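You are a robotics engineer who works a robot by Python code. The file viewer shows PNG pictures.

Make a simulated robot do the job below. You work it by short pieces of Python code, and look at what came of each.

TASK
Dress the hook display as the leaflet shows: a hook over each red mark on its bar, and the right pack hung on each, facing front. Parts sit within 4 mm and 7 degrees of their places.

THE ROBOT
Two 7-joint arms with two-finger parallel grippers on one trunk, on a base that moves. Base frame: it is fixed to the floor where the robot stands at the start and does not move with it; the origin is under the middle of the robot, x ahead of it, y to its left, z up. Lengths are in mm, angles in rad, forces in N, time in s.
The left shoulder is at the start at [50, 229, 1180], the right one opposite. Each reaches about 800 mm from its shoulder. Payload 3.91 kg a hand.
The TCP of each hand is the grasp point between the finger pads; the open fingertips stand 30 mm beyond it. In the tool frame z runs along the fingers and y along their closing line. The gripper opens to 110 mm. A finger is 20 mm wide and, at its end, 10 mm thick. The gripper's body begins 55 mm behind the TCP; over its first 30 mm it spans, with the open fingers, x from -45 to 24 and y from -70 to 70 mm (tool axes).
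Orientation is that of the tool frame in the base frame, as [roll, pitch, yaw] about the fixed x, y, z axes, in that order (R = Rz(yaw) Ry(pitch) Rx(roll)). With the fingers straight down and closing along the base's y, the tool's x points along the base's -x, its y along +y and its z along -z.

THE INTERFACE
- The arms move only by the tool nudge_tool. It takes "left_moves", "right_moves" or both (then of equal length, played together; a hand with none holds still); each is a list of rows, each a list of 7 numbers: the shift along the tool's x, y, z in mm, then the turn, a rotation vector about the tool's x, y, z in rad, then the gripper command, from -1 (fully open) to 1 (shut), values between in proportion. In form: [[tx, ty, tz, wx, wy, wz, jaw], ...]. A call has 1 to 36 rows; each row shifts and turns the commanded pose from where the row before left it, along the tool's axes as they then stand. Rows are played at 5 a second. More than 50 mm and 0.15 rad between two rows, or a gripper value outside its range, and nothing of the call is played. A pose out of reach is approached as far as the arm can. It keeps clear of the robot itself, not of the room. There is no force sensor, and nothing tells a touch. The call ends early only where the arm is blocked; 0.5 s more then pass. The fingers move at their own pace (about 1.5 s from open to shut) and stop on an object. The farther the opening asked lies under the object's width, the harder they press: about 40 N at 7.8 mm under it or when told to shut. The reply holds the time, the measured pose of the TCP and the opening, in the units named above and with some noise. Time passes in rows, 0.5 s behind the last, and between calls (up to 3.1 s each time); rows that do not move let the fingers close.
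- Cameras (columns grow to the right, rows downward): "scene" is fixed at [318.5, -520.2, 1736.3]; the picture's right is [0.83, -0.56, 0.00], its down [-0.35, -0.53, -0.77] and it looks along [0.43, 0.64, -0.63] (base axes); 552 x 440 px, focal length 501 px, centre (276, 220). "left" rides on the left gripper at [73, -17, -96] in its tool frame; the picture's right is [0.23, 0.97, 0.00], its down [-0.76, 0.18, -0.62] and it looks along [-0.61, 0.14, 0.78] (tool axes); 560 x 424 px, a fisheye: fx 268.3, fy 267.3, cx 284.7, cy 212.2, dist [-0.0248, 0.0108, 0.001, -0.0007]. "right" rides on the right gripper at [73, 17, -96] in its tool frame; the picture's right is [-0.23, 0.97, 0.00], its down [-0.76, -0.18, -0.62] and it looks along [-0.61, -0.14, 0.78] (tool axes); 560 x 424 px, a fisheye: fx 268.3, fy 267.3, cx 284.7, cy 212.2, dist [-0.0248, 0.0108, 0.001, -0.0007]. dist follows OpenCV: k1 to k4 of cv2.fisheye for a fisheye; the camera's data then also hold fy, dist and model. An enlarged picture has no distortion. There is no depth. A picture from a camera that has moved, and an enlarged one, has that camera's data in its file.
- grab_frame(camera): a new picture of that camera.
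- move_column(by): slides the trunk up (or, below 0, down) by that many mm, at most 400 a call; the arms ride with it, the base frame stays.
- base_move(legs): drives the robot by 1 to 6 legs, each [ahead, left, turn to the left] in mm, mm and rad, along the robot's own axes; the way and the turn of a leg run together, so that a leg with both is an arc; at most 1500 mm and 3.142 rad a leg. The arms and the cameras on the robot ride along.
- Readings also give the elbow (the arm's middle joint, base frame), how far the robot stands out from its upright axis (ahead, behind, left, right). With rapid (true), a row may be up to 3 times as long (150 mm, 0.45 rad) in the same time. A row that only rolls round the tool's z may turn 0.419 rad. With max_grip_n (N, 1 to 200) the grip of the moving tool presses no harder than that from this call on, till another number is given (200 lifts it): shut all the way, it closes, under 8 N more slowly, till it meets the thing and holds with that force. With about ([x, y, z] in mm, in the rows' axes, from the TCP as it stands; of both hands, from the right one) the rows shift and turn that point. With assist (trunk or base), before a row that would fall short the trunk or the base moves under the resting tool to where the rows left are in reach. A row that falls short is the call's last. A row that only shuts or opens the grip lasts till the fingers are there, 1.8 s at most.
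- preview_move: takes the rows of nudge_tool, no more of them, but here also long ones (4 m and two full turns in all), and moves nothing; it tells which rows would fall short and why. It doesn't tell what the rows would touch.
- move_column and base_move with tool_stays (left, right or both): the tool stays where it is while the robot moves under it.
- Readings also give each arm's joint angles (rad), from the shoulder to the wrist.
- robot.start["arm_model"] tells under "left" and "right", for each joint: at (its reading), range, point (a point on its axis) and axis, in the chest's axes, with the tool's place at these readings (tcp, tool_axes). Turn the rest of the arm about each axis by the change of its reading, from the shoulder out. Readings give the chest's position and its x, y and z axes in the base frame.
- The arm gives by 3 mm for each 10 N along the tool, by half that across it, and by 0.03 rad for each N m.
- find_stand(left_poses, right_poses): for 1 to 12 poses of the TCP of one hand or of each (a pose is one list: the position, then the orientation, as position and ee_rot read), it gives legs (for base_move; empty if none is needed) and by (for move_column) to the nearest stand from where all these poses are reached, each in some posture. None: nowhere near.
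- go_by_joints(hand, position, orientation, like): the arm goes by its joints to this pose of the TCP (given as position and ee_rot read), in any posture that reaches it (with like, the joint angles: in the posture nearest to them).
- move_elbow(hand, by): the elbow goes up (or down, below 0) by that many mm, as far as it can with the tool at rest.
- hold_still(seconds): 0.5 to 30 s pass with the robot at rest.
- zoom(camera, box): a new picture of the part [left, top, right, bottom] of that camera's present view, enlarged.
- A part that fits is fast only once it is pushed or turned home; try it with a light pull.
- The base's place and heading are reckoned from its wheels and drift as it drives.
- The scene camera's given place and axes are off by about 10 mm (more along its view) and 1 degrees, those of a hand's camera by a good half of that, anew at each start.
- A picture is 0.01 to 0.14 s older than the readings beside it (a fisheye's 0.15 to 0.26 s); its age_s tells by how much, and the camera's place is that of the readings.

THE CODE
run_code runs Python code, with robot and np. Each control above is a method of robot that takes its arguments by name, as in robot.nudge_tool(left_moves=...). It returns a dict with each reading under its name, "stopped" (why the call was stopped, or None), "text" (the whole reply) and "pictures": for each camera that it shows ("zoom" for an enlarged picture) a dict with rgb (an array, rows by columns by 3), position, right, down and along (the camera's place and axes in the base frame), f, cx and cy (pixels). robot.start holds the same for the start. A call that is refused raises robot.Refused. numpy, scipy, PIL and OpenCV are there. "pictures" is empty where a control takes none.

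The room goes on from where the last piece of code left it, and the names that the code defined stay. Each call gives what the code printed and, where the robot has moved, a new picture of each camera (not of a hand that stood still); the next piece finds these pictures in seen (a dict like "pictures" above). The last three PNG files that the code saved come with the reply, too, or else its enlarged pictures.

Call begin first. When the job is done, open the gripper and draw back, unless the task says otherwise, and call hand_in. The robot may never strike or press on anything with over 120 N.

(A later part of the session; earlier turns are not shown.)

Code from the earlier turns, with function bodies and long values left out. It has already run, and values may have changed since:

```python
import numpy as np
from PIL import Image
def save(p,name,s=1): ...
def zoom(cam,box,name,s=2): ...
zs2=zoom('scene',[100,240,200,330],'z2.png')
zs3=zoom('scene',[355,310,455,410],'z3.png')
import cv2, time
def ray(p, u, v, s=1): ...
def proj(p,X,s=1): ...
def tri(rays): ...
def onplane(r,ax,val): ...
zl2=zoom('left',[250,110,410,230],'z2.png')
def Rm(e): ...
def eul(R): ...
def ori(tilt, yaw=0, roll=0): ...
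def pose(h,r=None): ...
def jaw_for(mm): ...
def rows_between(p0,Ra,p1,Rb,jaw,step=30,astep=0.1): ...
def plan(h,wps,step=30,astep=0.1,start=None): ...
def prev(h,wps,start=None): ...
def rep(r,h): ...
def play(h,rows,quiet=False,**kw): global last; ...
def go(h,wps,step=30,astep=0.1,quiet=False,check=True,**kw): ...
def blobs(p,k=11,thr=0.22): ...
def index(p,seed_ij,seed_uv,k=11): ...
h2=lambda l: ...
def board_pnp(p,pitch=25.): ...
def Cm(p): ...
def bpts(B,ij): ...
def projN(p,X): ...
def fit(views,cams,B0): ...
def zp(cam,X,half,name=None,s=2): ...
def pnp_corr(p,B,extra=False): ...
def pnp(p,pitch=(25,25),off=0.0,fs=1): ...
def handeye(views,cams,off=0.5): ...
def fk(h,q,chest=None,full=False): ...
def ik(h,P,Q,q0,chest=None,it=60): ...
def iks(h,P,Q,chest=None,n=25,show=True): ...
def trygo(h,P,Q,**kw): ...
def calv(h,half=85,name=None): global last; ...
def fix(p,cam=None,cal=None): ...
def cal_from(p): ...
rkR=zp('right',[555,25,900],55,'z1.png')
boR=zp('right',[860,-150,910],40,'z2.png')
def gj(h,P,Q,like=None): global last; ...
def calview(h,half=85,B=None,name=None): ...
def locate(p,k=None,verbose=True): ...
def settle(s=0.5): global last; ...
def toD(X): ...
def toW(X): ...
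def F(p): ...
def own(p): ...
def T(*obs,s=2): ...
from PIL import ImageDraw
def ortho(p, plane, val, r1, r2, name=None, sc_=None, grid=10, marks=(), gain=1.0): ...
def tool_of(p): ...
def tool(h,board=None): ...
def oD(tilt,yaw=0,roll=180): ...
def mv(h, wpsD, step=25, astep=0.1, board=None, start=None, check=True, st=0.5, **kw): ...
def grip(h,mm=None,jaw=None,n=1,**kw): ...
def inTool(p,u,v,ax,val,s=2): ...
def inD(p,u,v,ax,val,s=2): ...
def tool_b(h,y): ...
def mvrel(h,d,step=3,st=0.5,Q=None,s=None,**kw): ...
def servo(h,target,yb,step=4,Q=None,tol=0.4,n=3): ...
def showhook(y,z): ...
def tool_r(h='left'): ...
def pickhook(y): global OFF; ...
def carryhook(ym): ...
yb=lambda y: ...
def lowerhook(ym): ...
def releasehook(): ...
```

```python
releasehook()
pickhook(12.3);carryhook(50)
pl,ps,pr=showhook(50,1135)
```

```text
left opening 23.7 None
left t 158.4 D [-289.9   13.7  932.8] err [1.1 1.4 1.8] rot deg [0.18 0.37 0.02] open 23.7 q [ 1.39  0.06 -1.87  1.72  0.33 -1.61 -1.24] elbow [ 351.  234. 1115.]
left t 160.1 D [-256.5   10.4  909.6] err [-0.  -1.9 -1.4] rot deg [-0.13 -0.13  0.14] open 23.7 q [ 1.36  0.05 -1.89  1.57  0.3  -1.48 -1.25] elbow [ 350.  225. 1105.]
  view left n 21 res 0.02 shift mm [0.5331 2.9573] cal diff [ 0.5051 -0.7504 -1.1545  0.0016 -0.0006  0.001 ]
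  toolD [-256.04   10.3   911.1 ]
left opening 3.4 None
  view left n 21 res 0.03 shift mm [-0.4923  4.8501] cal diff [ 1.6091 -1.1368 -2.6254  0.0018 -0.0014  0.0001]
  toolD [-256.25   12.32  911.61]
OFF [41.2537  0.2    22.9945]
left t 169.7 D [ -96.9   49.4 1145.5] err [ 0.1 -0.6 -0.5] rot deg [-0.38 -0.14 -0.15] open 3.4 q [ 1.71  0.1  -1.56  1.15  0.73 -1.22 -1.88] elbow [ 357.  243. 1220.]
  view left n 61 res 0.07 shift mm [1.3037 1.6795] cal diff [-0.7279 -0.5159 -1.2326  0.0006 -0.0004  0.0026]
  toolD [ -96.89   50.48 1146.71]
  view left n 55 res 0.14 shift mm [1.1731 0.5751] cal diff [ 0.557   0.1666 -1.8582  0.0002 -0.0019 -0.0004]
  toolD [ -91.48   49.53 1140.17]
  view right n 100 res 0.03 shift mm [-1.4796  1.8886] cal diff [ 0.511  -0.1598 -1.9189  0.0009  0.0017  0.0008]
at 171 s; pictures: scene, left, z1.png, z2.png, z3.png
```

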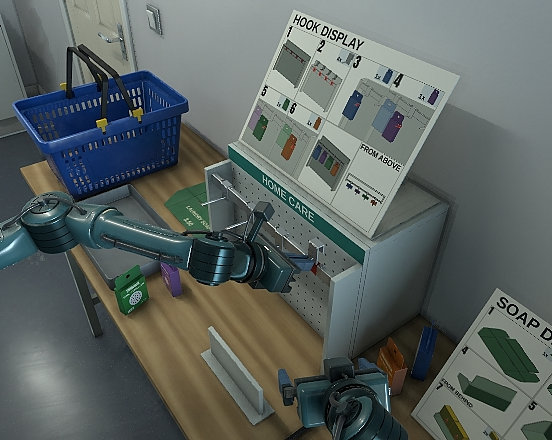

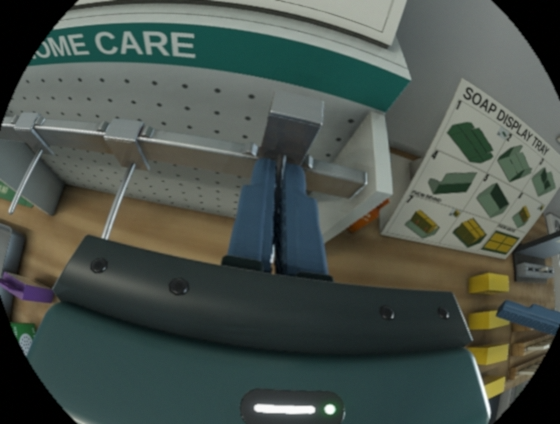

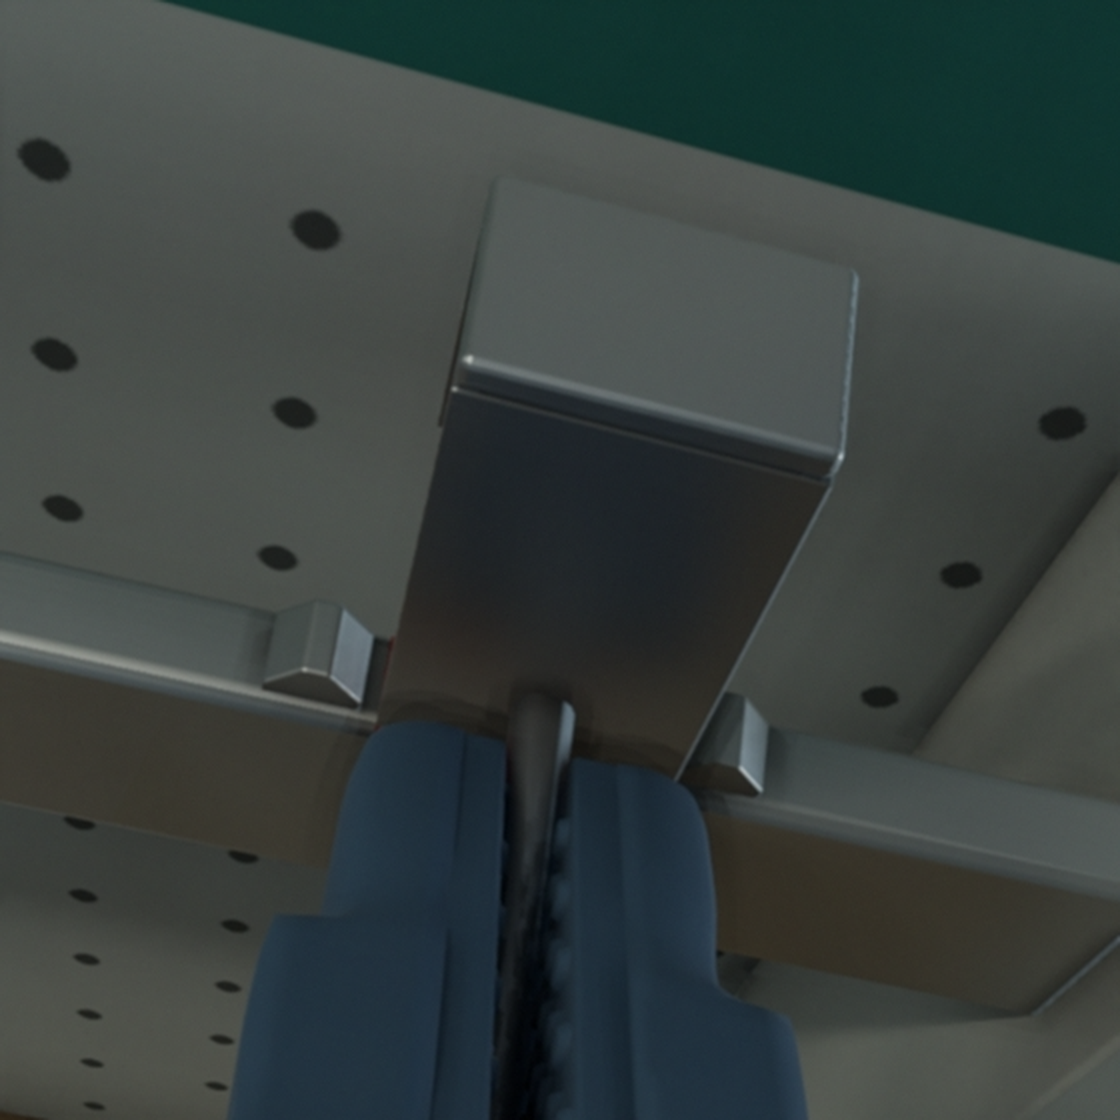

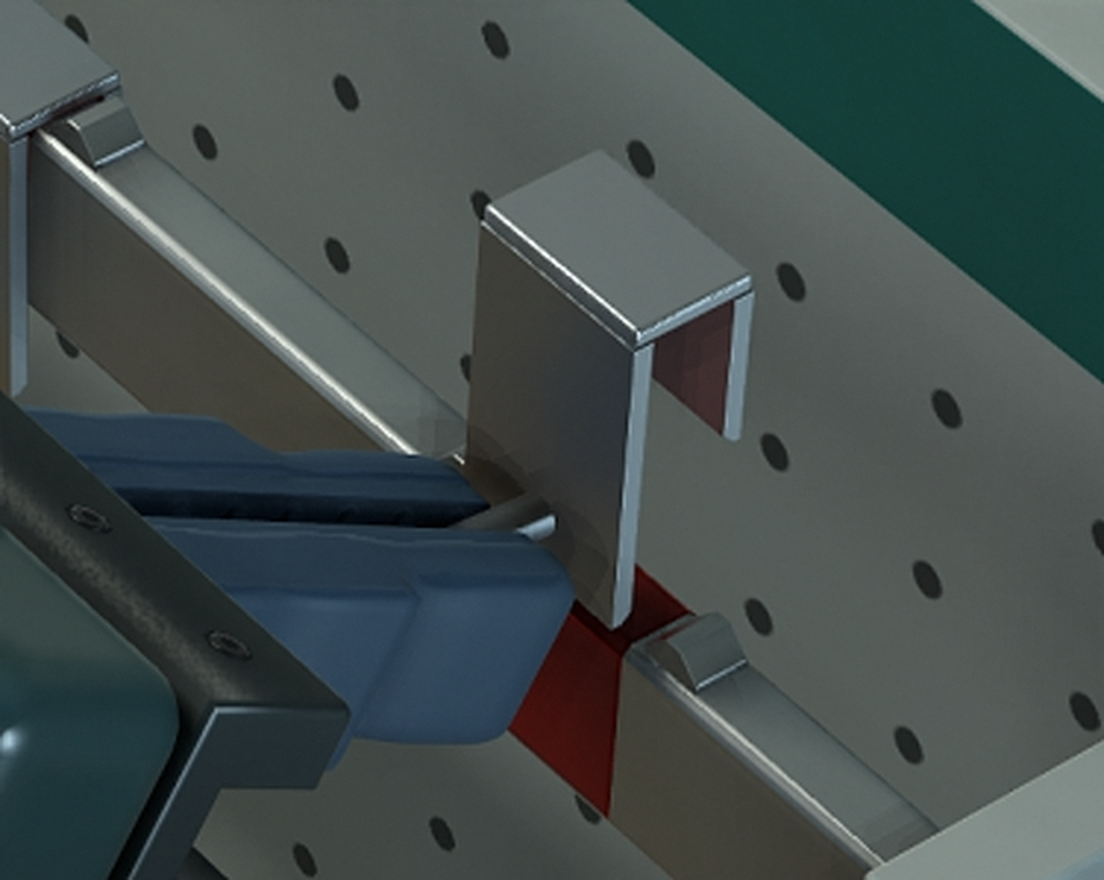

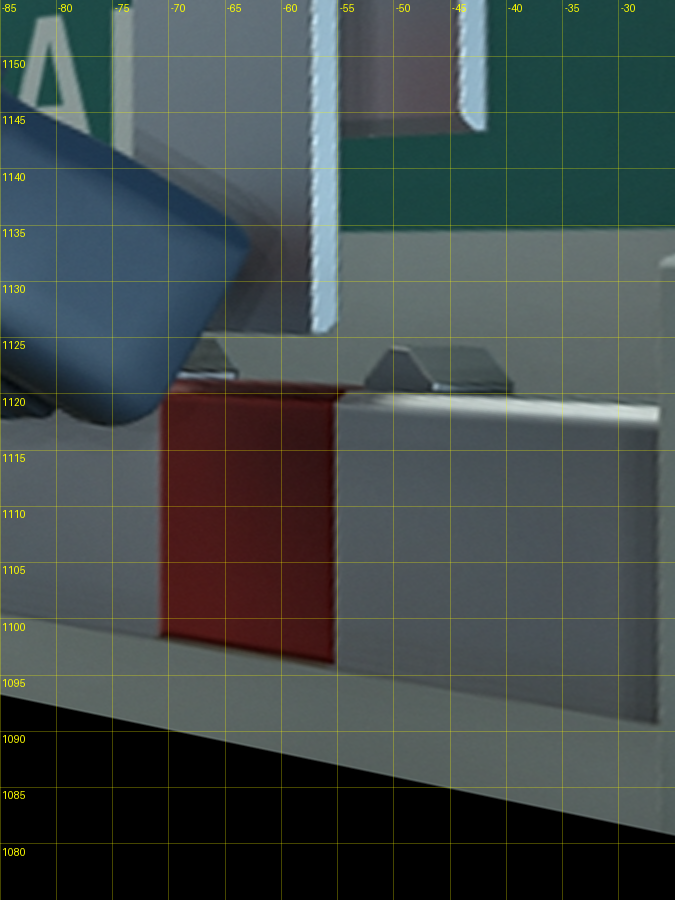

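```python
OFF[0]+=0.3;OFF[2]-=0.3
lowerhook(50.2)
pl,ps,pr=showhook(50,1100)
```

```text
view left n 56 res 0.13 shift mm [1.2323 0.6192] cal diff [ 0.5312  0.1973 -1.9182  0.0003 -0.002  -0.0002]
  toolD [ -91.52   49.57 1140.22]
  view left n 60 res 0.10 shift mm [0.7922 0.9823] cal diff [ 0.2679 -0.1289 -1.622   0.0011 -0.0012  0.0016]
  toolD [ -91.42   50.8  1121.12]
  view left n 58 res 0.11 shift mm [1.1542 1.2385] cal diff [-0.6544 -1.1586 -0.8288 -0.0009 -0.0008  0.0005]
  toolD [ -91.27   50.89 1105.54]
  view left n 68 res 0.09 shift mm [2.2133 2.0778] cal diff [-0.3625 -0.7257 -2.4809  0.0021 -0.0013  0.0006]
  toolD [ -91.88   49.35 1100.55]
  view left n 69 res 0.09 shift mm [0.8759 2.8777] cal diff [ 0.5313 -1.9917 -2.0348  0.0011 -0.0018  0.0014]
  toolD [ -91.8    50.38 1097.22]
seat error [-0.046   0.2769 -0.589 ]
  view right n 93 res 0.03 shift mm [-1.3941  1.9068] cal diff [ 0.4428 -0.1755 -1.8969  0.0008  0.0017  0.0008]
at 179 s; pictures: scene, left, z1.png, z2.png, z3.png
```

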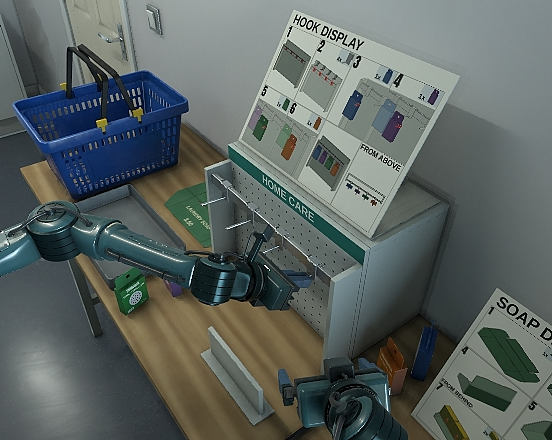

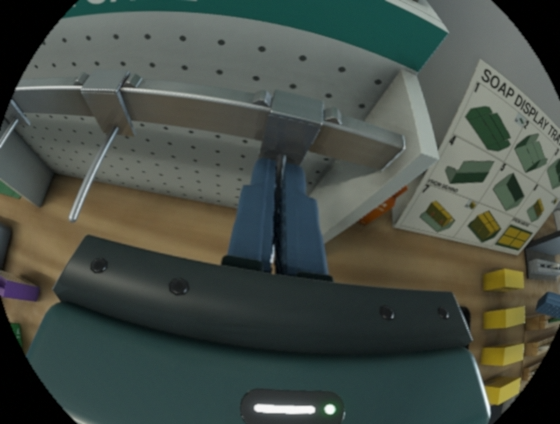

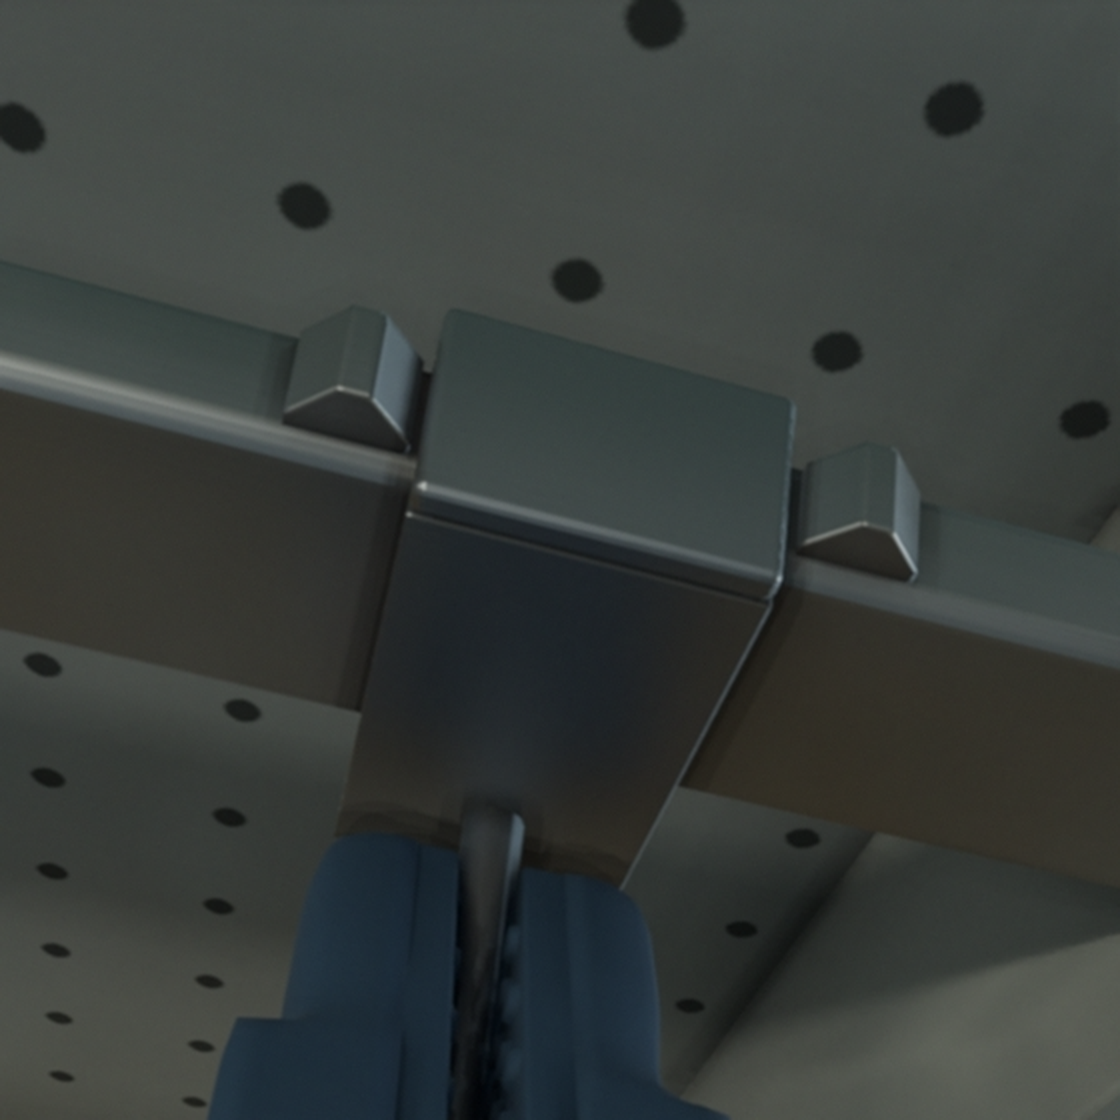

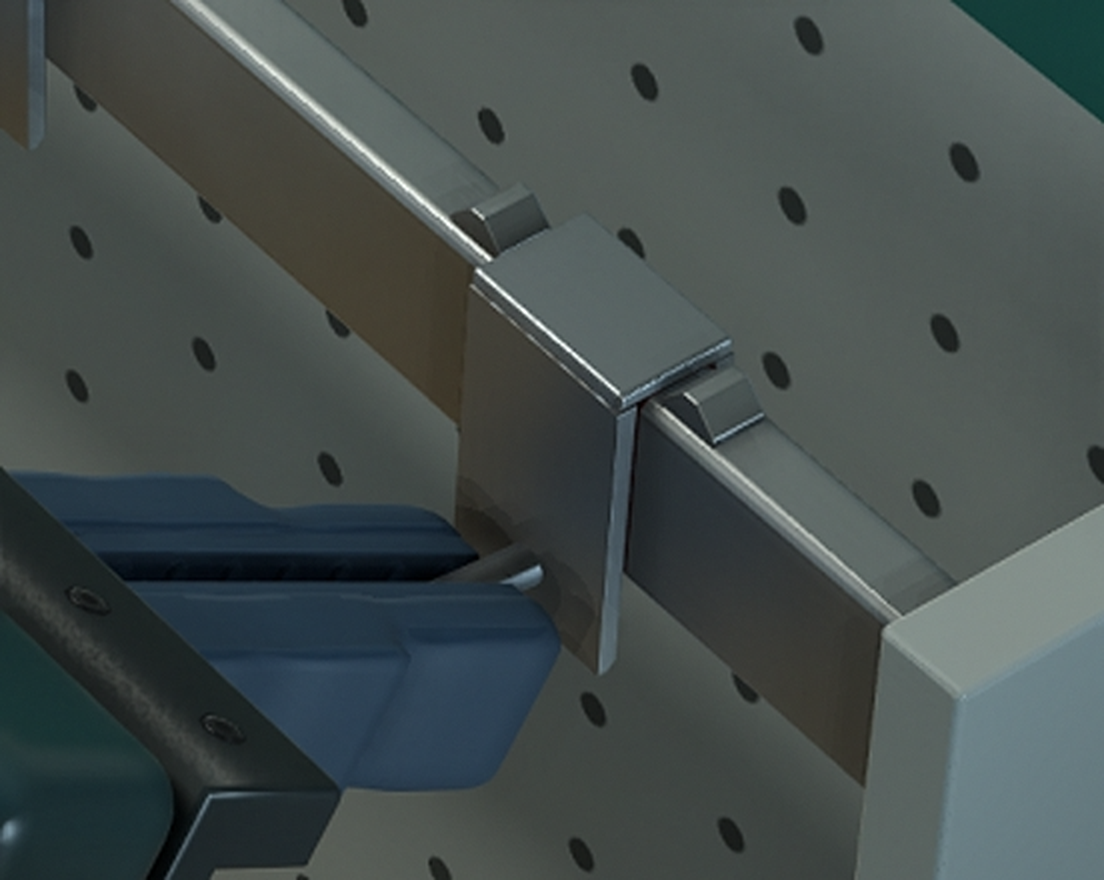

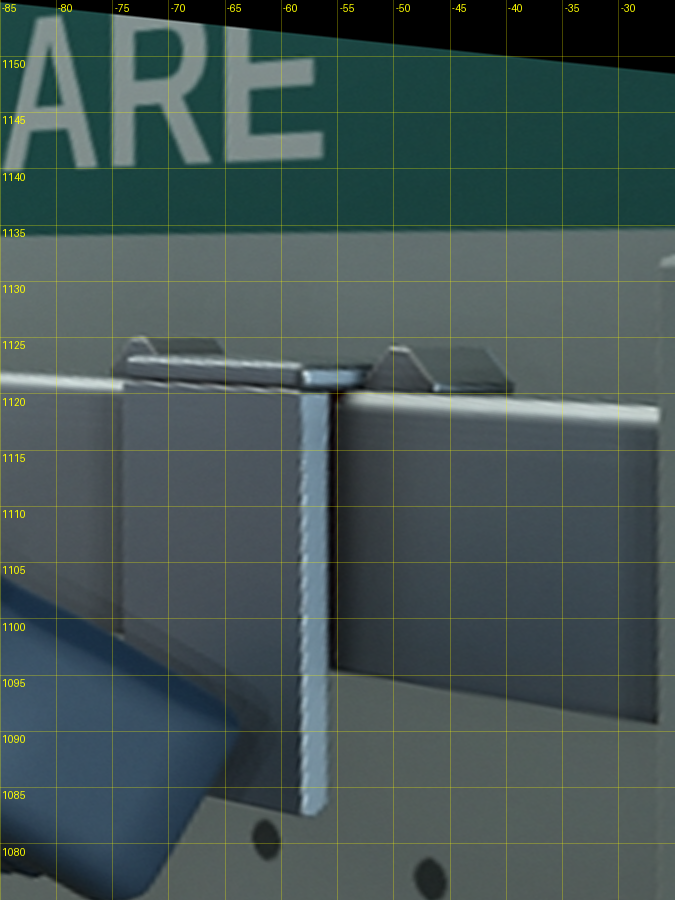

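```python
releasehook()
mv('left',[([-260,150,1180],oD(75))])
la=zoom('scene',[342,168,390,212],'z1.png');la['cam']='scene'
lb=zoom('scene',[325,135,415,235],'z2.png');lb['cam']='scene'
pg=zp('scene',toW([-80,200,1100]),75,'z3.png')
```

```text
left opening 23.5 None
left t 184.1 D [-261.1  149.8 1179.7] err [-1.1 -0.2 -0.3] rot deg [0.14 0.26 0.13] open 23.5 q [ 1.78  0.57 -1.6   2.15  0.47 -1.63 -1.53] elbow [ 317.  383. 1236.]
at 184 s; pictures: scene, left, z1.png, z2.png, z3.png
```

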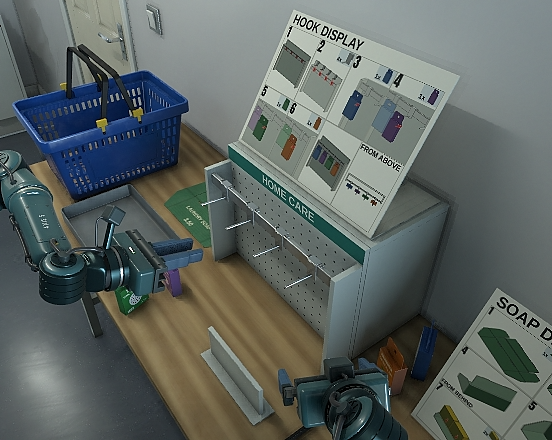

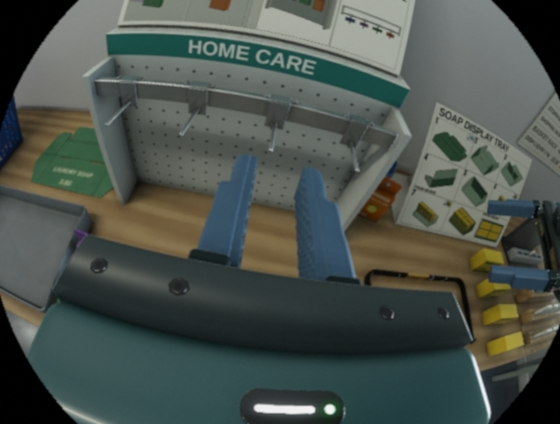

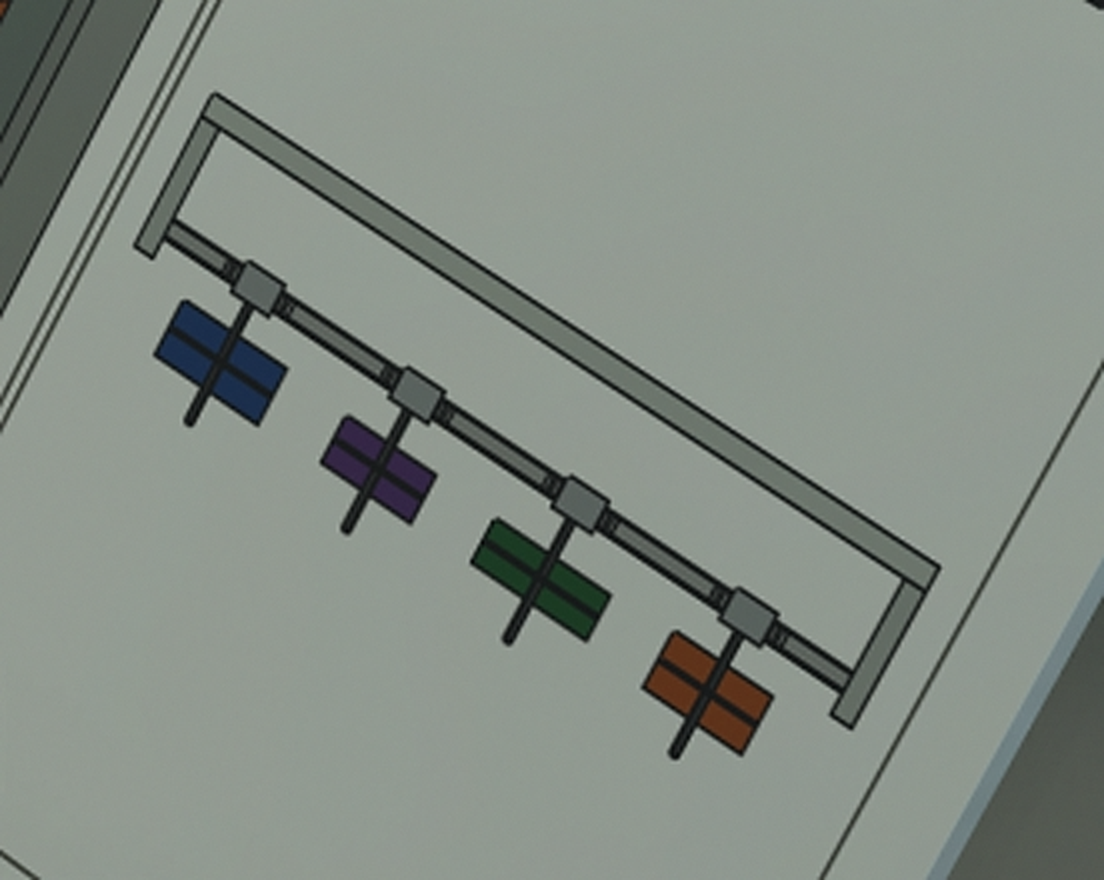

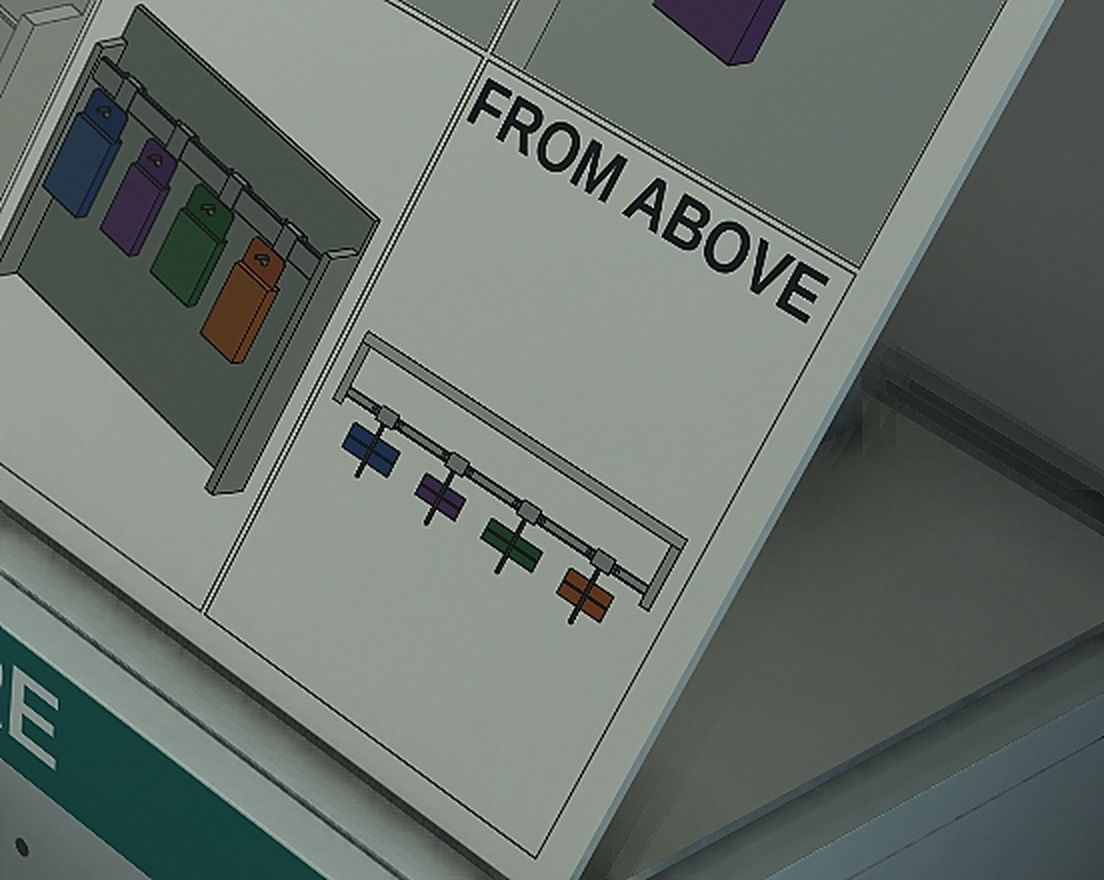

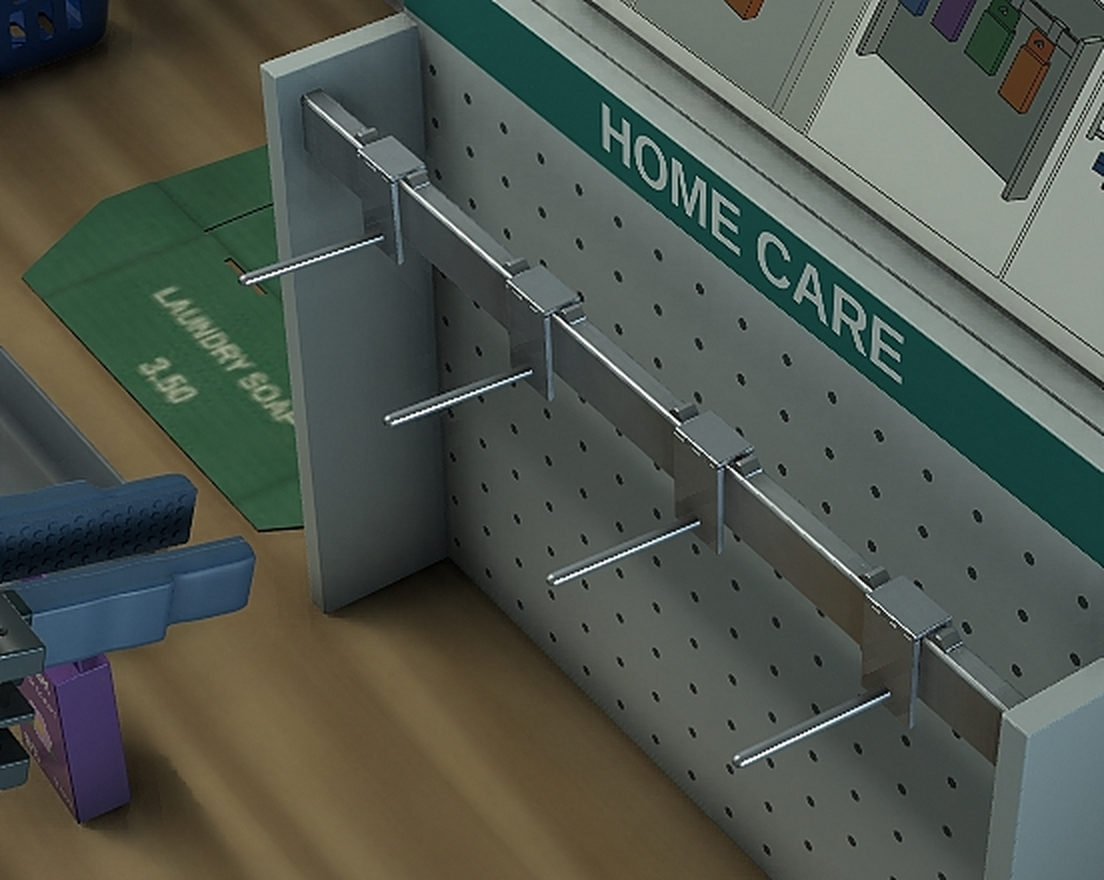

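```python
src=np.array([(258,288),(417,395),(581,504),(749,616),(188,425),(345,532),(507,643),(673,757),(215,94),(940,568)],float)
dst=np.array([(-50,350),(-50,250),(-50,150),(-50,50),(-117.8,350),(-117.8,250),(-117.8,150),(-117.8,50),(12,422),(12,-22)],float)
for n in (8,10):
    H,_=cv2.findHomography(src[:n],dst[:n])
    print(cv2.perspectiveTransform(np.array([[(221,362),(379,470),(541,580),(708,693),(215,94),(940,568),(135,245),(850,728)]],float),H)[0].round(1).tolist())
print(cv2.perspectiveTransform(np.array([[(185,300),(287,368),(258,425),(154,355),(347,416),(437,475),(411,523),(321,462),(495,519),(611,595),(586,640),(471,562),(675,631),(773,697),(742,755),(642,687)]],float),H)[0].round(1).reshape(4,4,2).tolist())
pgl=zp('left',toW([-80,200,1090]),140,'z1.png');own(pgl)
pr2=zp('right',toW([0,200,1000]),45);own(pr2)
boR2=zp('right',[860,-150,910],55,'z2.png');boR2['own']=pr2['own']
pgS=zp('scene',[880,-200,1000],110,'z3.png')
```

```text
[[-86.3, 349.6], [-86.7, 249.4], [-86.8, 149.7], [-86.8, 49.8], [11.1, 418.0], [11.1, -19.9], [-64.5, 419.6], [-65.5, -18.9]]
[[-86.5, 349.9], [-86.9, 249.4], [-86.9, 149.6], [-86.9, 49.8], [12.1, 421.5], [11.9, -21.9], [-64.6, 420.9], [-65.5, -19.2]]
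[[[-72.6, 382.7], [-72.3, 317.3], [-100.4, 316.6], [-100.7, 383.4]], [[-75.1, 277.5], [-74.4, 221.7], [-98.2, 221.9], [-98.3, 278.1]], [[-76.2, 184.8], [-75.4, 114.9], [-97.4, 115.5], [-97.5, 185.3]], [[-72.8, 78.4], [-72.8, 20.8], [-100.6, 21.0], [-100.6, 79.9]]]
  view left n 105 res 0.14 shift mm [0.4192 2.3789] cal diff [-0.1073 -2.0872 -1.6201 -0.0008 -0.0007  0.0017]
  view right n 96 res 0.03 shift mm [-1.6517  1.6491] cal diff [ 0.6134 -0.1246 -1.7349  0.001   0.0017  0.0007]
at 184 s; pictures: z1.png, z2.png, z3.png
```

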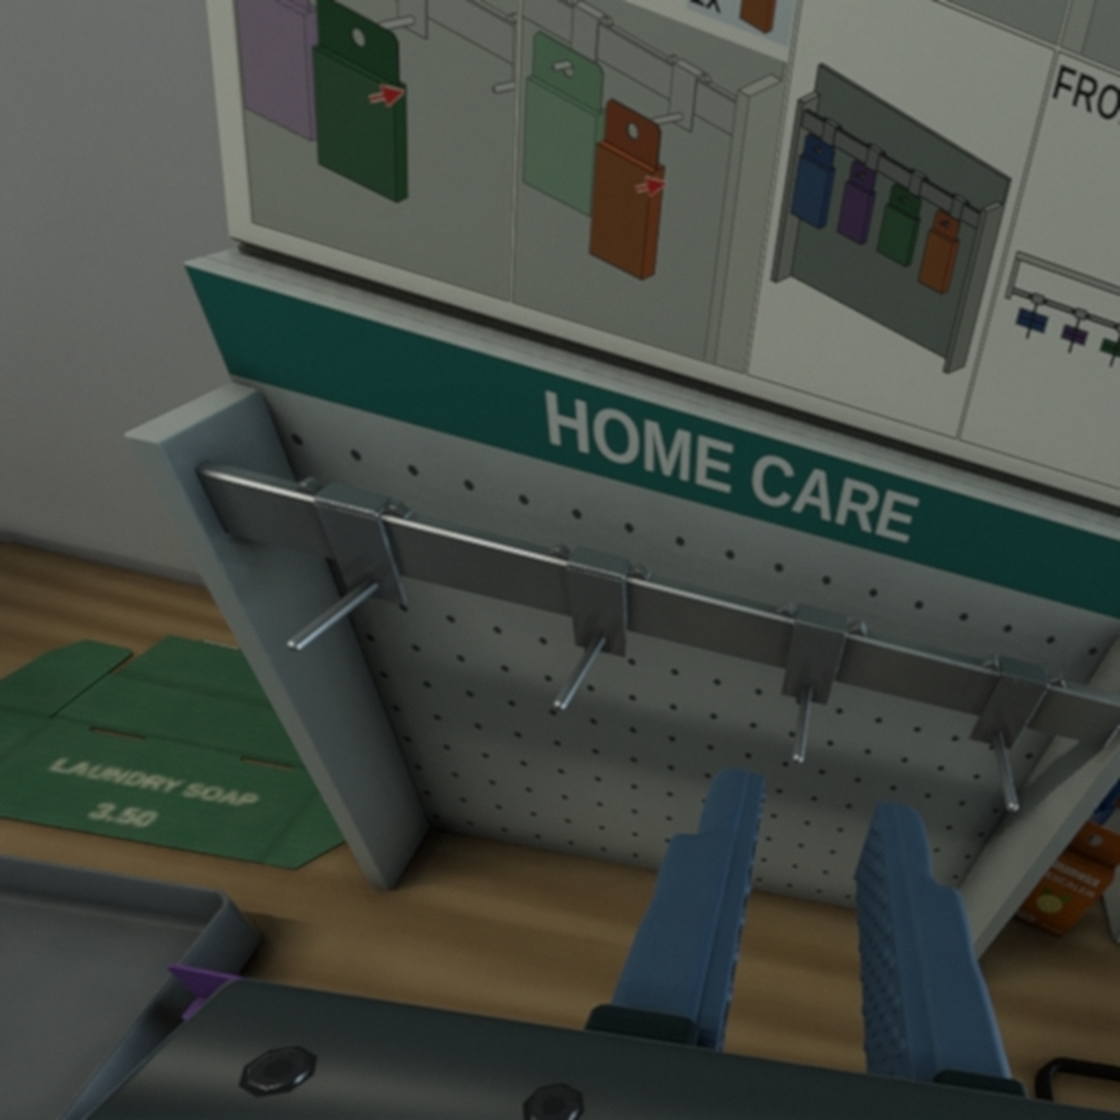

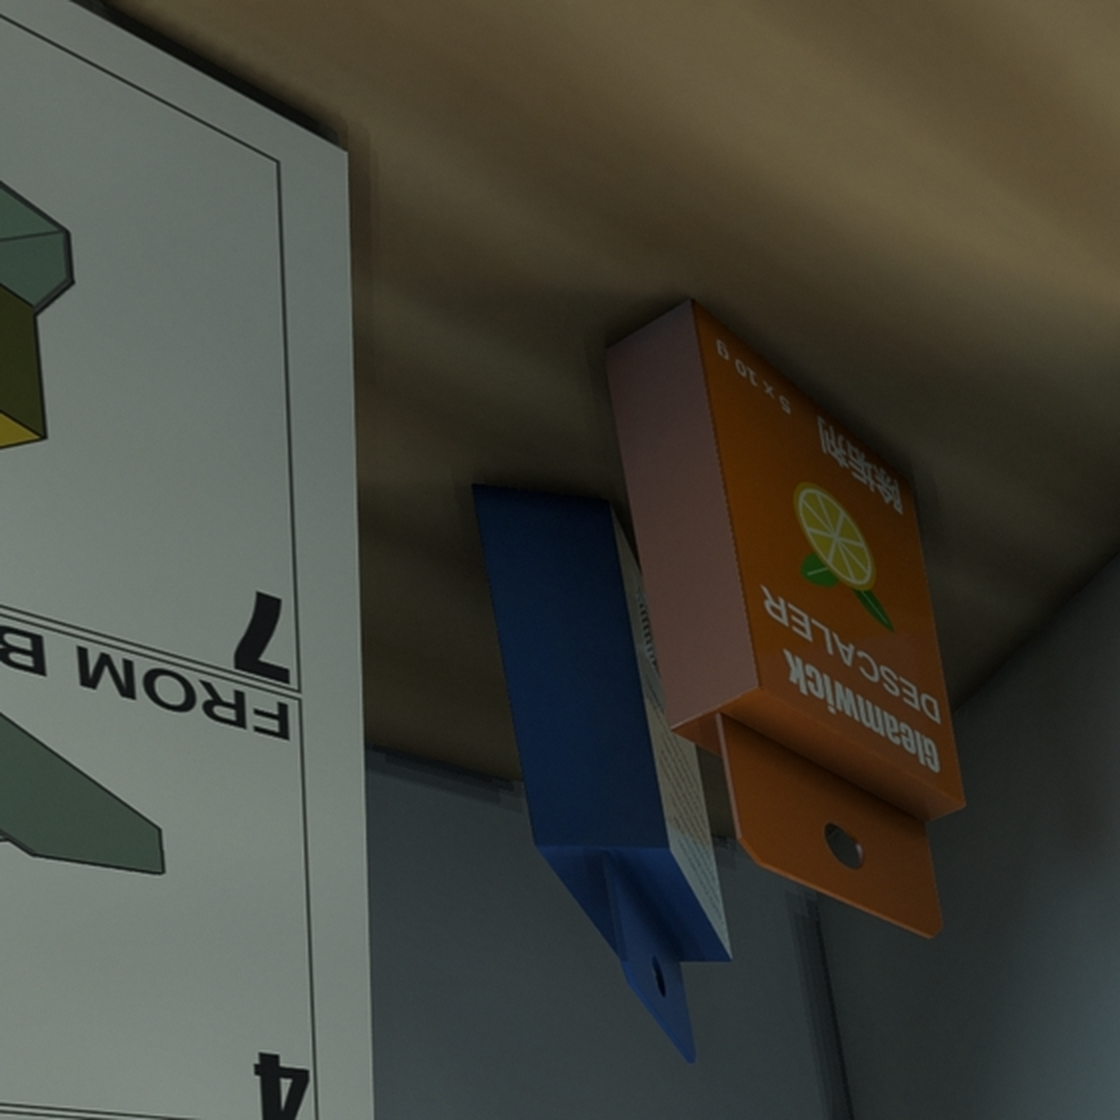

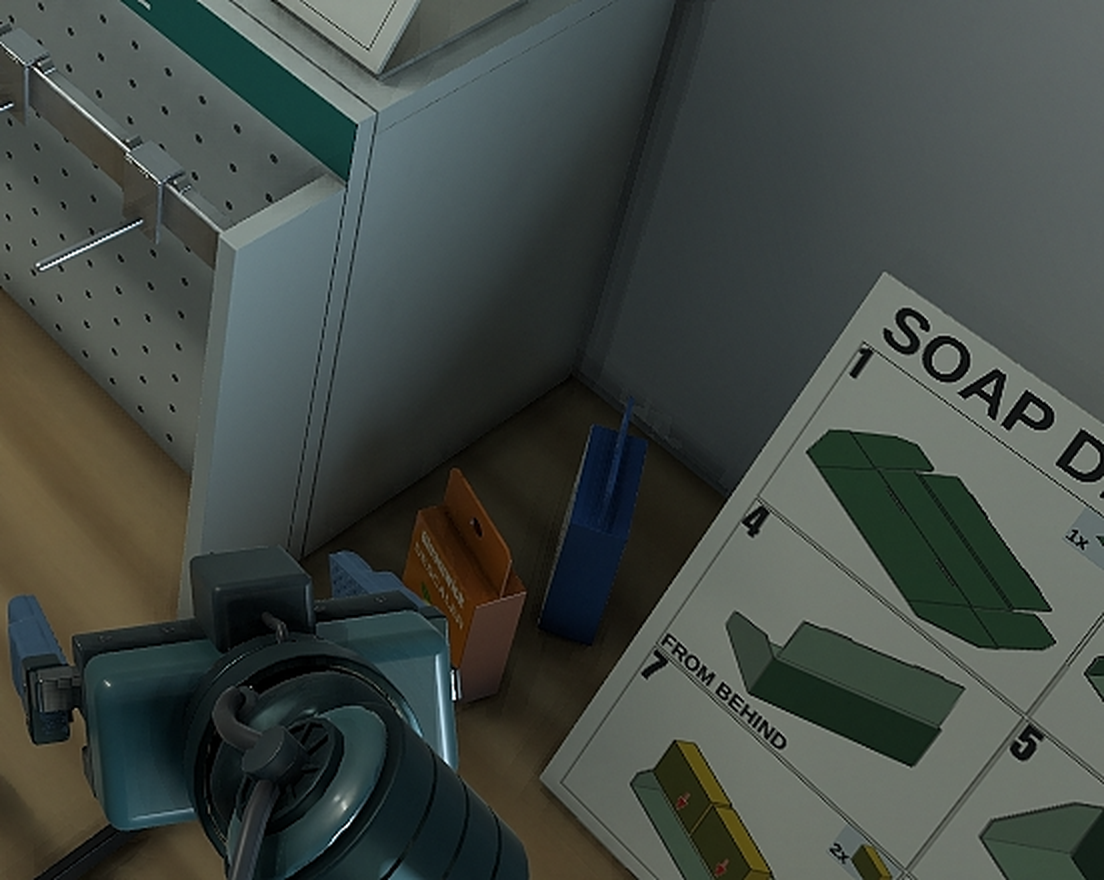

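```python
np.set_printoptions(precision=1)
for a_,b_ in zip([(245,281),(390,421),(553,580),(739,762)],[(294,644),(560,705),(799,756),(1013,805)]): print('peg tip',T((pg,*a_),(pgl,*b_)))
boR['own']=rkR['own']
print('orange')
for nm,s_,r_,r2 in [('bot FR',(406,763),(496,187),(692,300)),('bot FL',(290,556),(750,241),(911,477)),('top FR',(463,544),(554,595),(758,687)),('top FL',(337,332),(812,631),(965,805)),('top BR',(574,509),(500,663),(670,729)),('hole',(464,368),(671,731),(844,846))]:
    print(nm,T((zs3,*s_),(boR,*r_),(boR2,*r2)))
print('blue')
for nm,s_,r_,r2 in [('top near back',(671,358),(547,779),(667,848)),('top far back',(721,143),(662,882),(731,961)),('top near front',(797,397),(433,817),(537,846)),('bot near front',(720,629),(378,434),(473,485)),('tab far top',(806,82),(621,1022),(691,1062))]:
    print(nm,T((zs3,*s_),(boR,*r_),(boR2,*r2)))
print('blue hole',T((boR,565,929),(boR2,659,976)))
print('soap BL',T((pgS,541,778),(boR,218,228),(boR2,348,152)))
p=dict(robot.grab_frame(camera='left')['pictures']['left']);p['cam']='left'
print('soap TL',toD(tri([ray(F(pgS),885,272,2),ray(F(p),441,102)])[0]))
print('plinth back corner',inD(pgS,575,374,2,848),'front',inD(pgS,303,556,2,848),'top',inD(pgS,377,115,0,12))
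print('green')
for nm,s_,l_ in [('bot front near',(319,739),(441,324)),('top front near',(262,519),(470,421)),('top front far',(497,349),(473,645)),('top back near',(200,481),(549,413))]: print(nm,T((zs2,*s_),(zl2,*l_)))
print('purple')
for nm,s_,l_ in [('bot FR',(781,559),(319,641)),('top FR',(741,331),(326,768)),('top FL',(645,195),(500,800)),('top BR',(831,293),(311,828)),('hole',(724,189),(410,850))]: print(nm,T((zs2,*s_),(zl2,*l_)))
```

```text
peg tip (array([-115.7,  349. , 1094.5]), [0.38, 0.38])
peg tip (array([-115.4,  249.7, 1093.9]), [0.03, 0.03])
peg tip (array([-115.7,  149.5, 1094.9]), [0.44, 0.44])
peg tip (array([-115.5,   50.1, 1094.2]), [0.46, 0.46])
orange
bot FR (array([  12.5, -126.9,  850. ]), [0.41, 0.1, 0.31])
bot FL (array([ 29.5, -72.8, 850.2]), [0.73, 0.38, 1.07])
top FR (array([  10.9, -127.6,  936.4]), [0.17, 0.14, 0.07])
top FL (array([ 28.9, -73.1, 936.4]), [0.09, 0.14, 0.19])
top BR (array([  36.8, -135.8,  936.2]), [0.08, 0.14, 0.16])
hole (array([  32.2, -104.2,  954.8]), [0.05, 0.17, 0.17])
blue
top near back (array([  81.7, -122.9,  939.8]), [0.42, 0.48, 0.16])
top far back (array([137. , -89.9, 940.5]), [0.17, 0.11, 0.2])
top near front (array([  95.5, -146.3,  940.5]), [0.61, 0.26, 0.43])
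bot near front (array([  96.8, -146.1,  850.4]), [0.48, 0.02, 0.5])
tab far top (array([ 140.9, -103.6,  972.3]), [0.11, 0.14, 0.05])
blue hole (array([ 113.1, -118.1,  960.3]), [0.19, 0.19])
soap BL (array([  17.3, -181. ,  854.6]), [0.58, 0.2, 0.59])
soap TL [ 157.5 -187.7 1122.4]
plinth back corner [231.5 -19.6 848. ] front [ 16.2 -18.  848. ] top [  12.   -20.2 1169. ]
green
bot front near (array([-322.9,  374.5,  851.9]), [0.61, 0.61])
top front near (array([-323. ,  374.5,  926.4]), [0.15, 0.15])
top front far (array([-256.5,  394.2,  925.5]), [0.17, 0.17])
top back near (array([-329.2,  394.6,  925.8]), [0.23, 0.23])
purple
bot FR (array([-208.6,  361.8,  851.6]), [0.78, 0.78])
top FR (array([-209.7,  360.2,  931.3]), [0.12, 0.12])
top FL (array([-206.9,  416.2,  930.3]), [0.05, 0.05])
top BR (array([-185.9,  360.7,  929.9]), [0.43, 0.43])
hole (array([-197.2,  388.1,  949.1]), [0.52, 0.52])
at 184 s; pictures: none, as the robot has not moved
```

```python
np.set_printoptions(precision=2)
def ortho_tool(p,h,ax,val,r1,r2,name,grid=10,gain=1.0):
    # plane normal ax (0:x,1:y) in tool frame of hand h ; horizontal = tool z, vertical = the other
    t,R=tool(h);q=F(p);sc_=min(1100/(r1[1]-r1[0]),900/(r2[1]-r2[0]));W=int((r1[1]-r1[0])*sc_);H=int((r2[1]-r2[0])*sc_)
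    A,Bb=np.meshgrid(r1[0]+(np.arange(W)+.5)/sc_,r2[1]-(np.arange(H)+.5)/sc_);V=np.full_like(A,val)
    X=(np.stack([V,Bb,A],-1) if ax==0 else np.stack([Bb,V,A],-1)).reshape(-1,3)@R.T+t
    uv=projN(q,X).astype(np.float32).reshape(H,W,2)
    I=Image.fromarray(np.clip(cv2.remap(np.asarray(p['rgb']).astype(np.uint8),uv[...,0],uv[...,1],cv2.INTER_CUBIC)*gain,0,255).astype(np.uint8));d=ImageDraw.Draw(I,'RGBA')
    for v in np.arange(np.ceil(r1[0]/grid)*grid,r1[1],grid): x=(v-r1[0])*sc_;d.line([x,0,x,H],fill=(255,255,0,60));d.text((x+2,2),'%g'%v,fill=(255,0,0,255))
    for v in np.arange(np.ceil(r2[0]/grid)*grid,r2[1],grid): y=(r2[1]-v)*sc_;d.line([0,y,W,y],fill=(255,255,0,60));d.text((2,y+2),'%g'%v,fill=(255,0,0,255))
    I.save(name);print('camera in tool frame',R.T@(q['position']-t))
mv('left',[([-230,330,1150],oD(75))])
go('right',[([500,-200,1150],ori(62,100,0))]);settle()
t,R=tool('left');p=zp('right',t-R[:,2]*90,80);ortho_tool(p,'left',1,0,(-260,50),(-90,130),'z1.png',gain=1.3)
mv('left',[([-230,330,1150],oD(75,0,270))])
t,R=tool('left');p=zp('right',t-R[:,2]*90,80);ortho_tool(p,'left',0,0,(-260,50),(-110,110),'z2.png',gain=1.3)
```

```text
left t 186.6 D [-230.1  330.2 1153.7] err [-0.1  0.2  3.7] rot deg [-0.09 -0.06 -0.  ] open 23.5 q [ 1.7   1.18 -1.64  2.22  0.37 -1.12 -1.71] elbow [ 184.  510. 1199.]
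right t 189.0 pos [ 501.8 -198.2 1149.3] z [-0.16  0.87 -0.47] y [-0.98 -0.18  0.01] open 110.0 stopped None 
  q [1.66, 0.925, -1.525, 1.333, -0.492, 1.429, 1.796] elbow [251.7, -465.8, 1199.3] chest [0.6, -0.3, 1182.6]
  err [ 1.8  1.8 -0.7] [0.   0.01 0.01]
camera in tool frame [-42.03 599.86 -53.88]
left t 193.7 D [-229.4  329.  1146.9] err [ 0.6 -1.  -3.1] rot deg [ 0.23 -0.03 -0.2 ] open 23.5 q [ 2.22  1.09 -2.26  2.22  0.34 -1.03 -3.02] elbow [ 184.  497. 1262.]
camera in tool frame [599.08  31.71 -55.07]
at 194 s; pictures: scene, right, left, z1.png, z2.png
```

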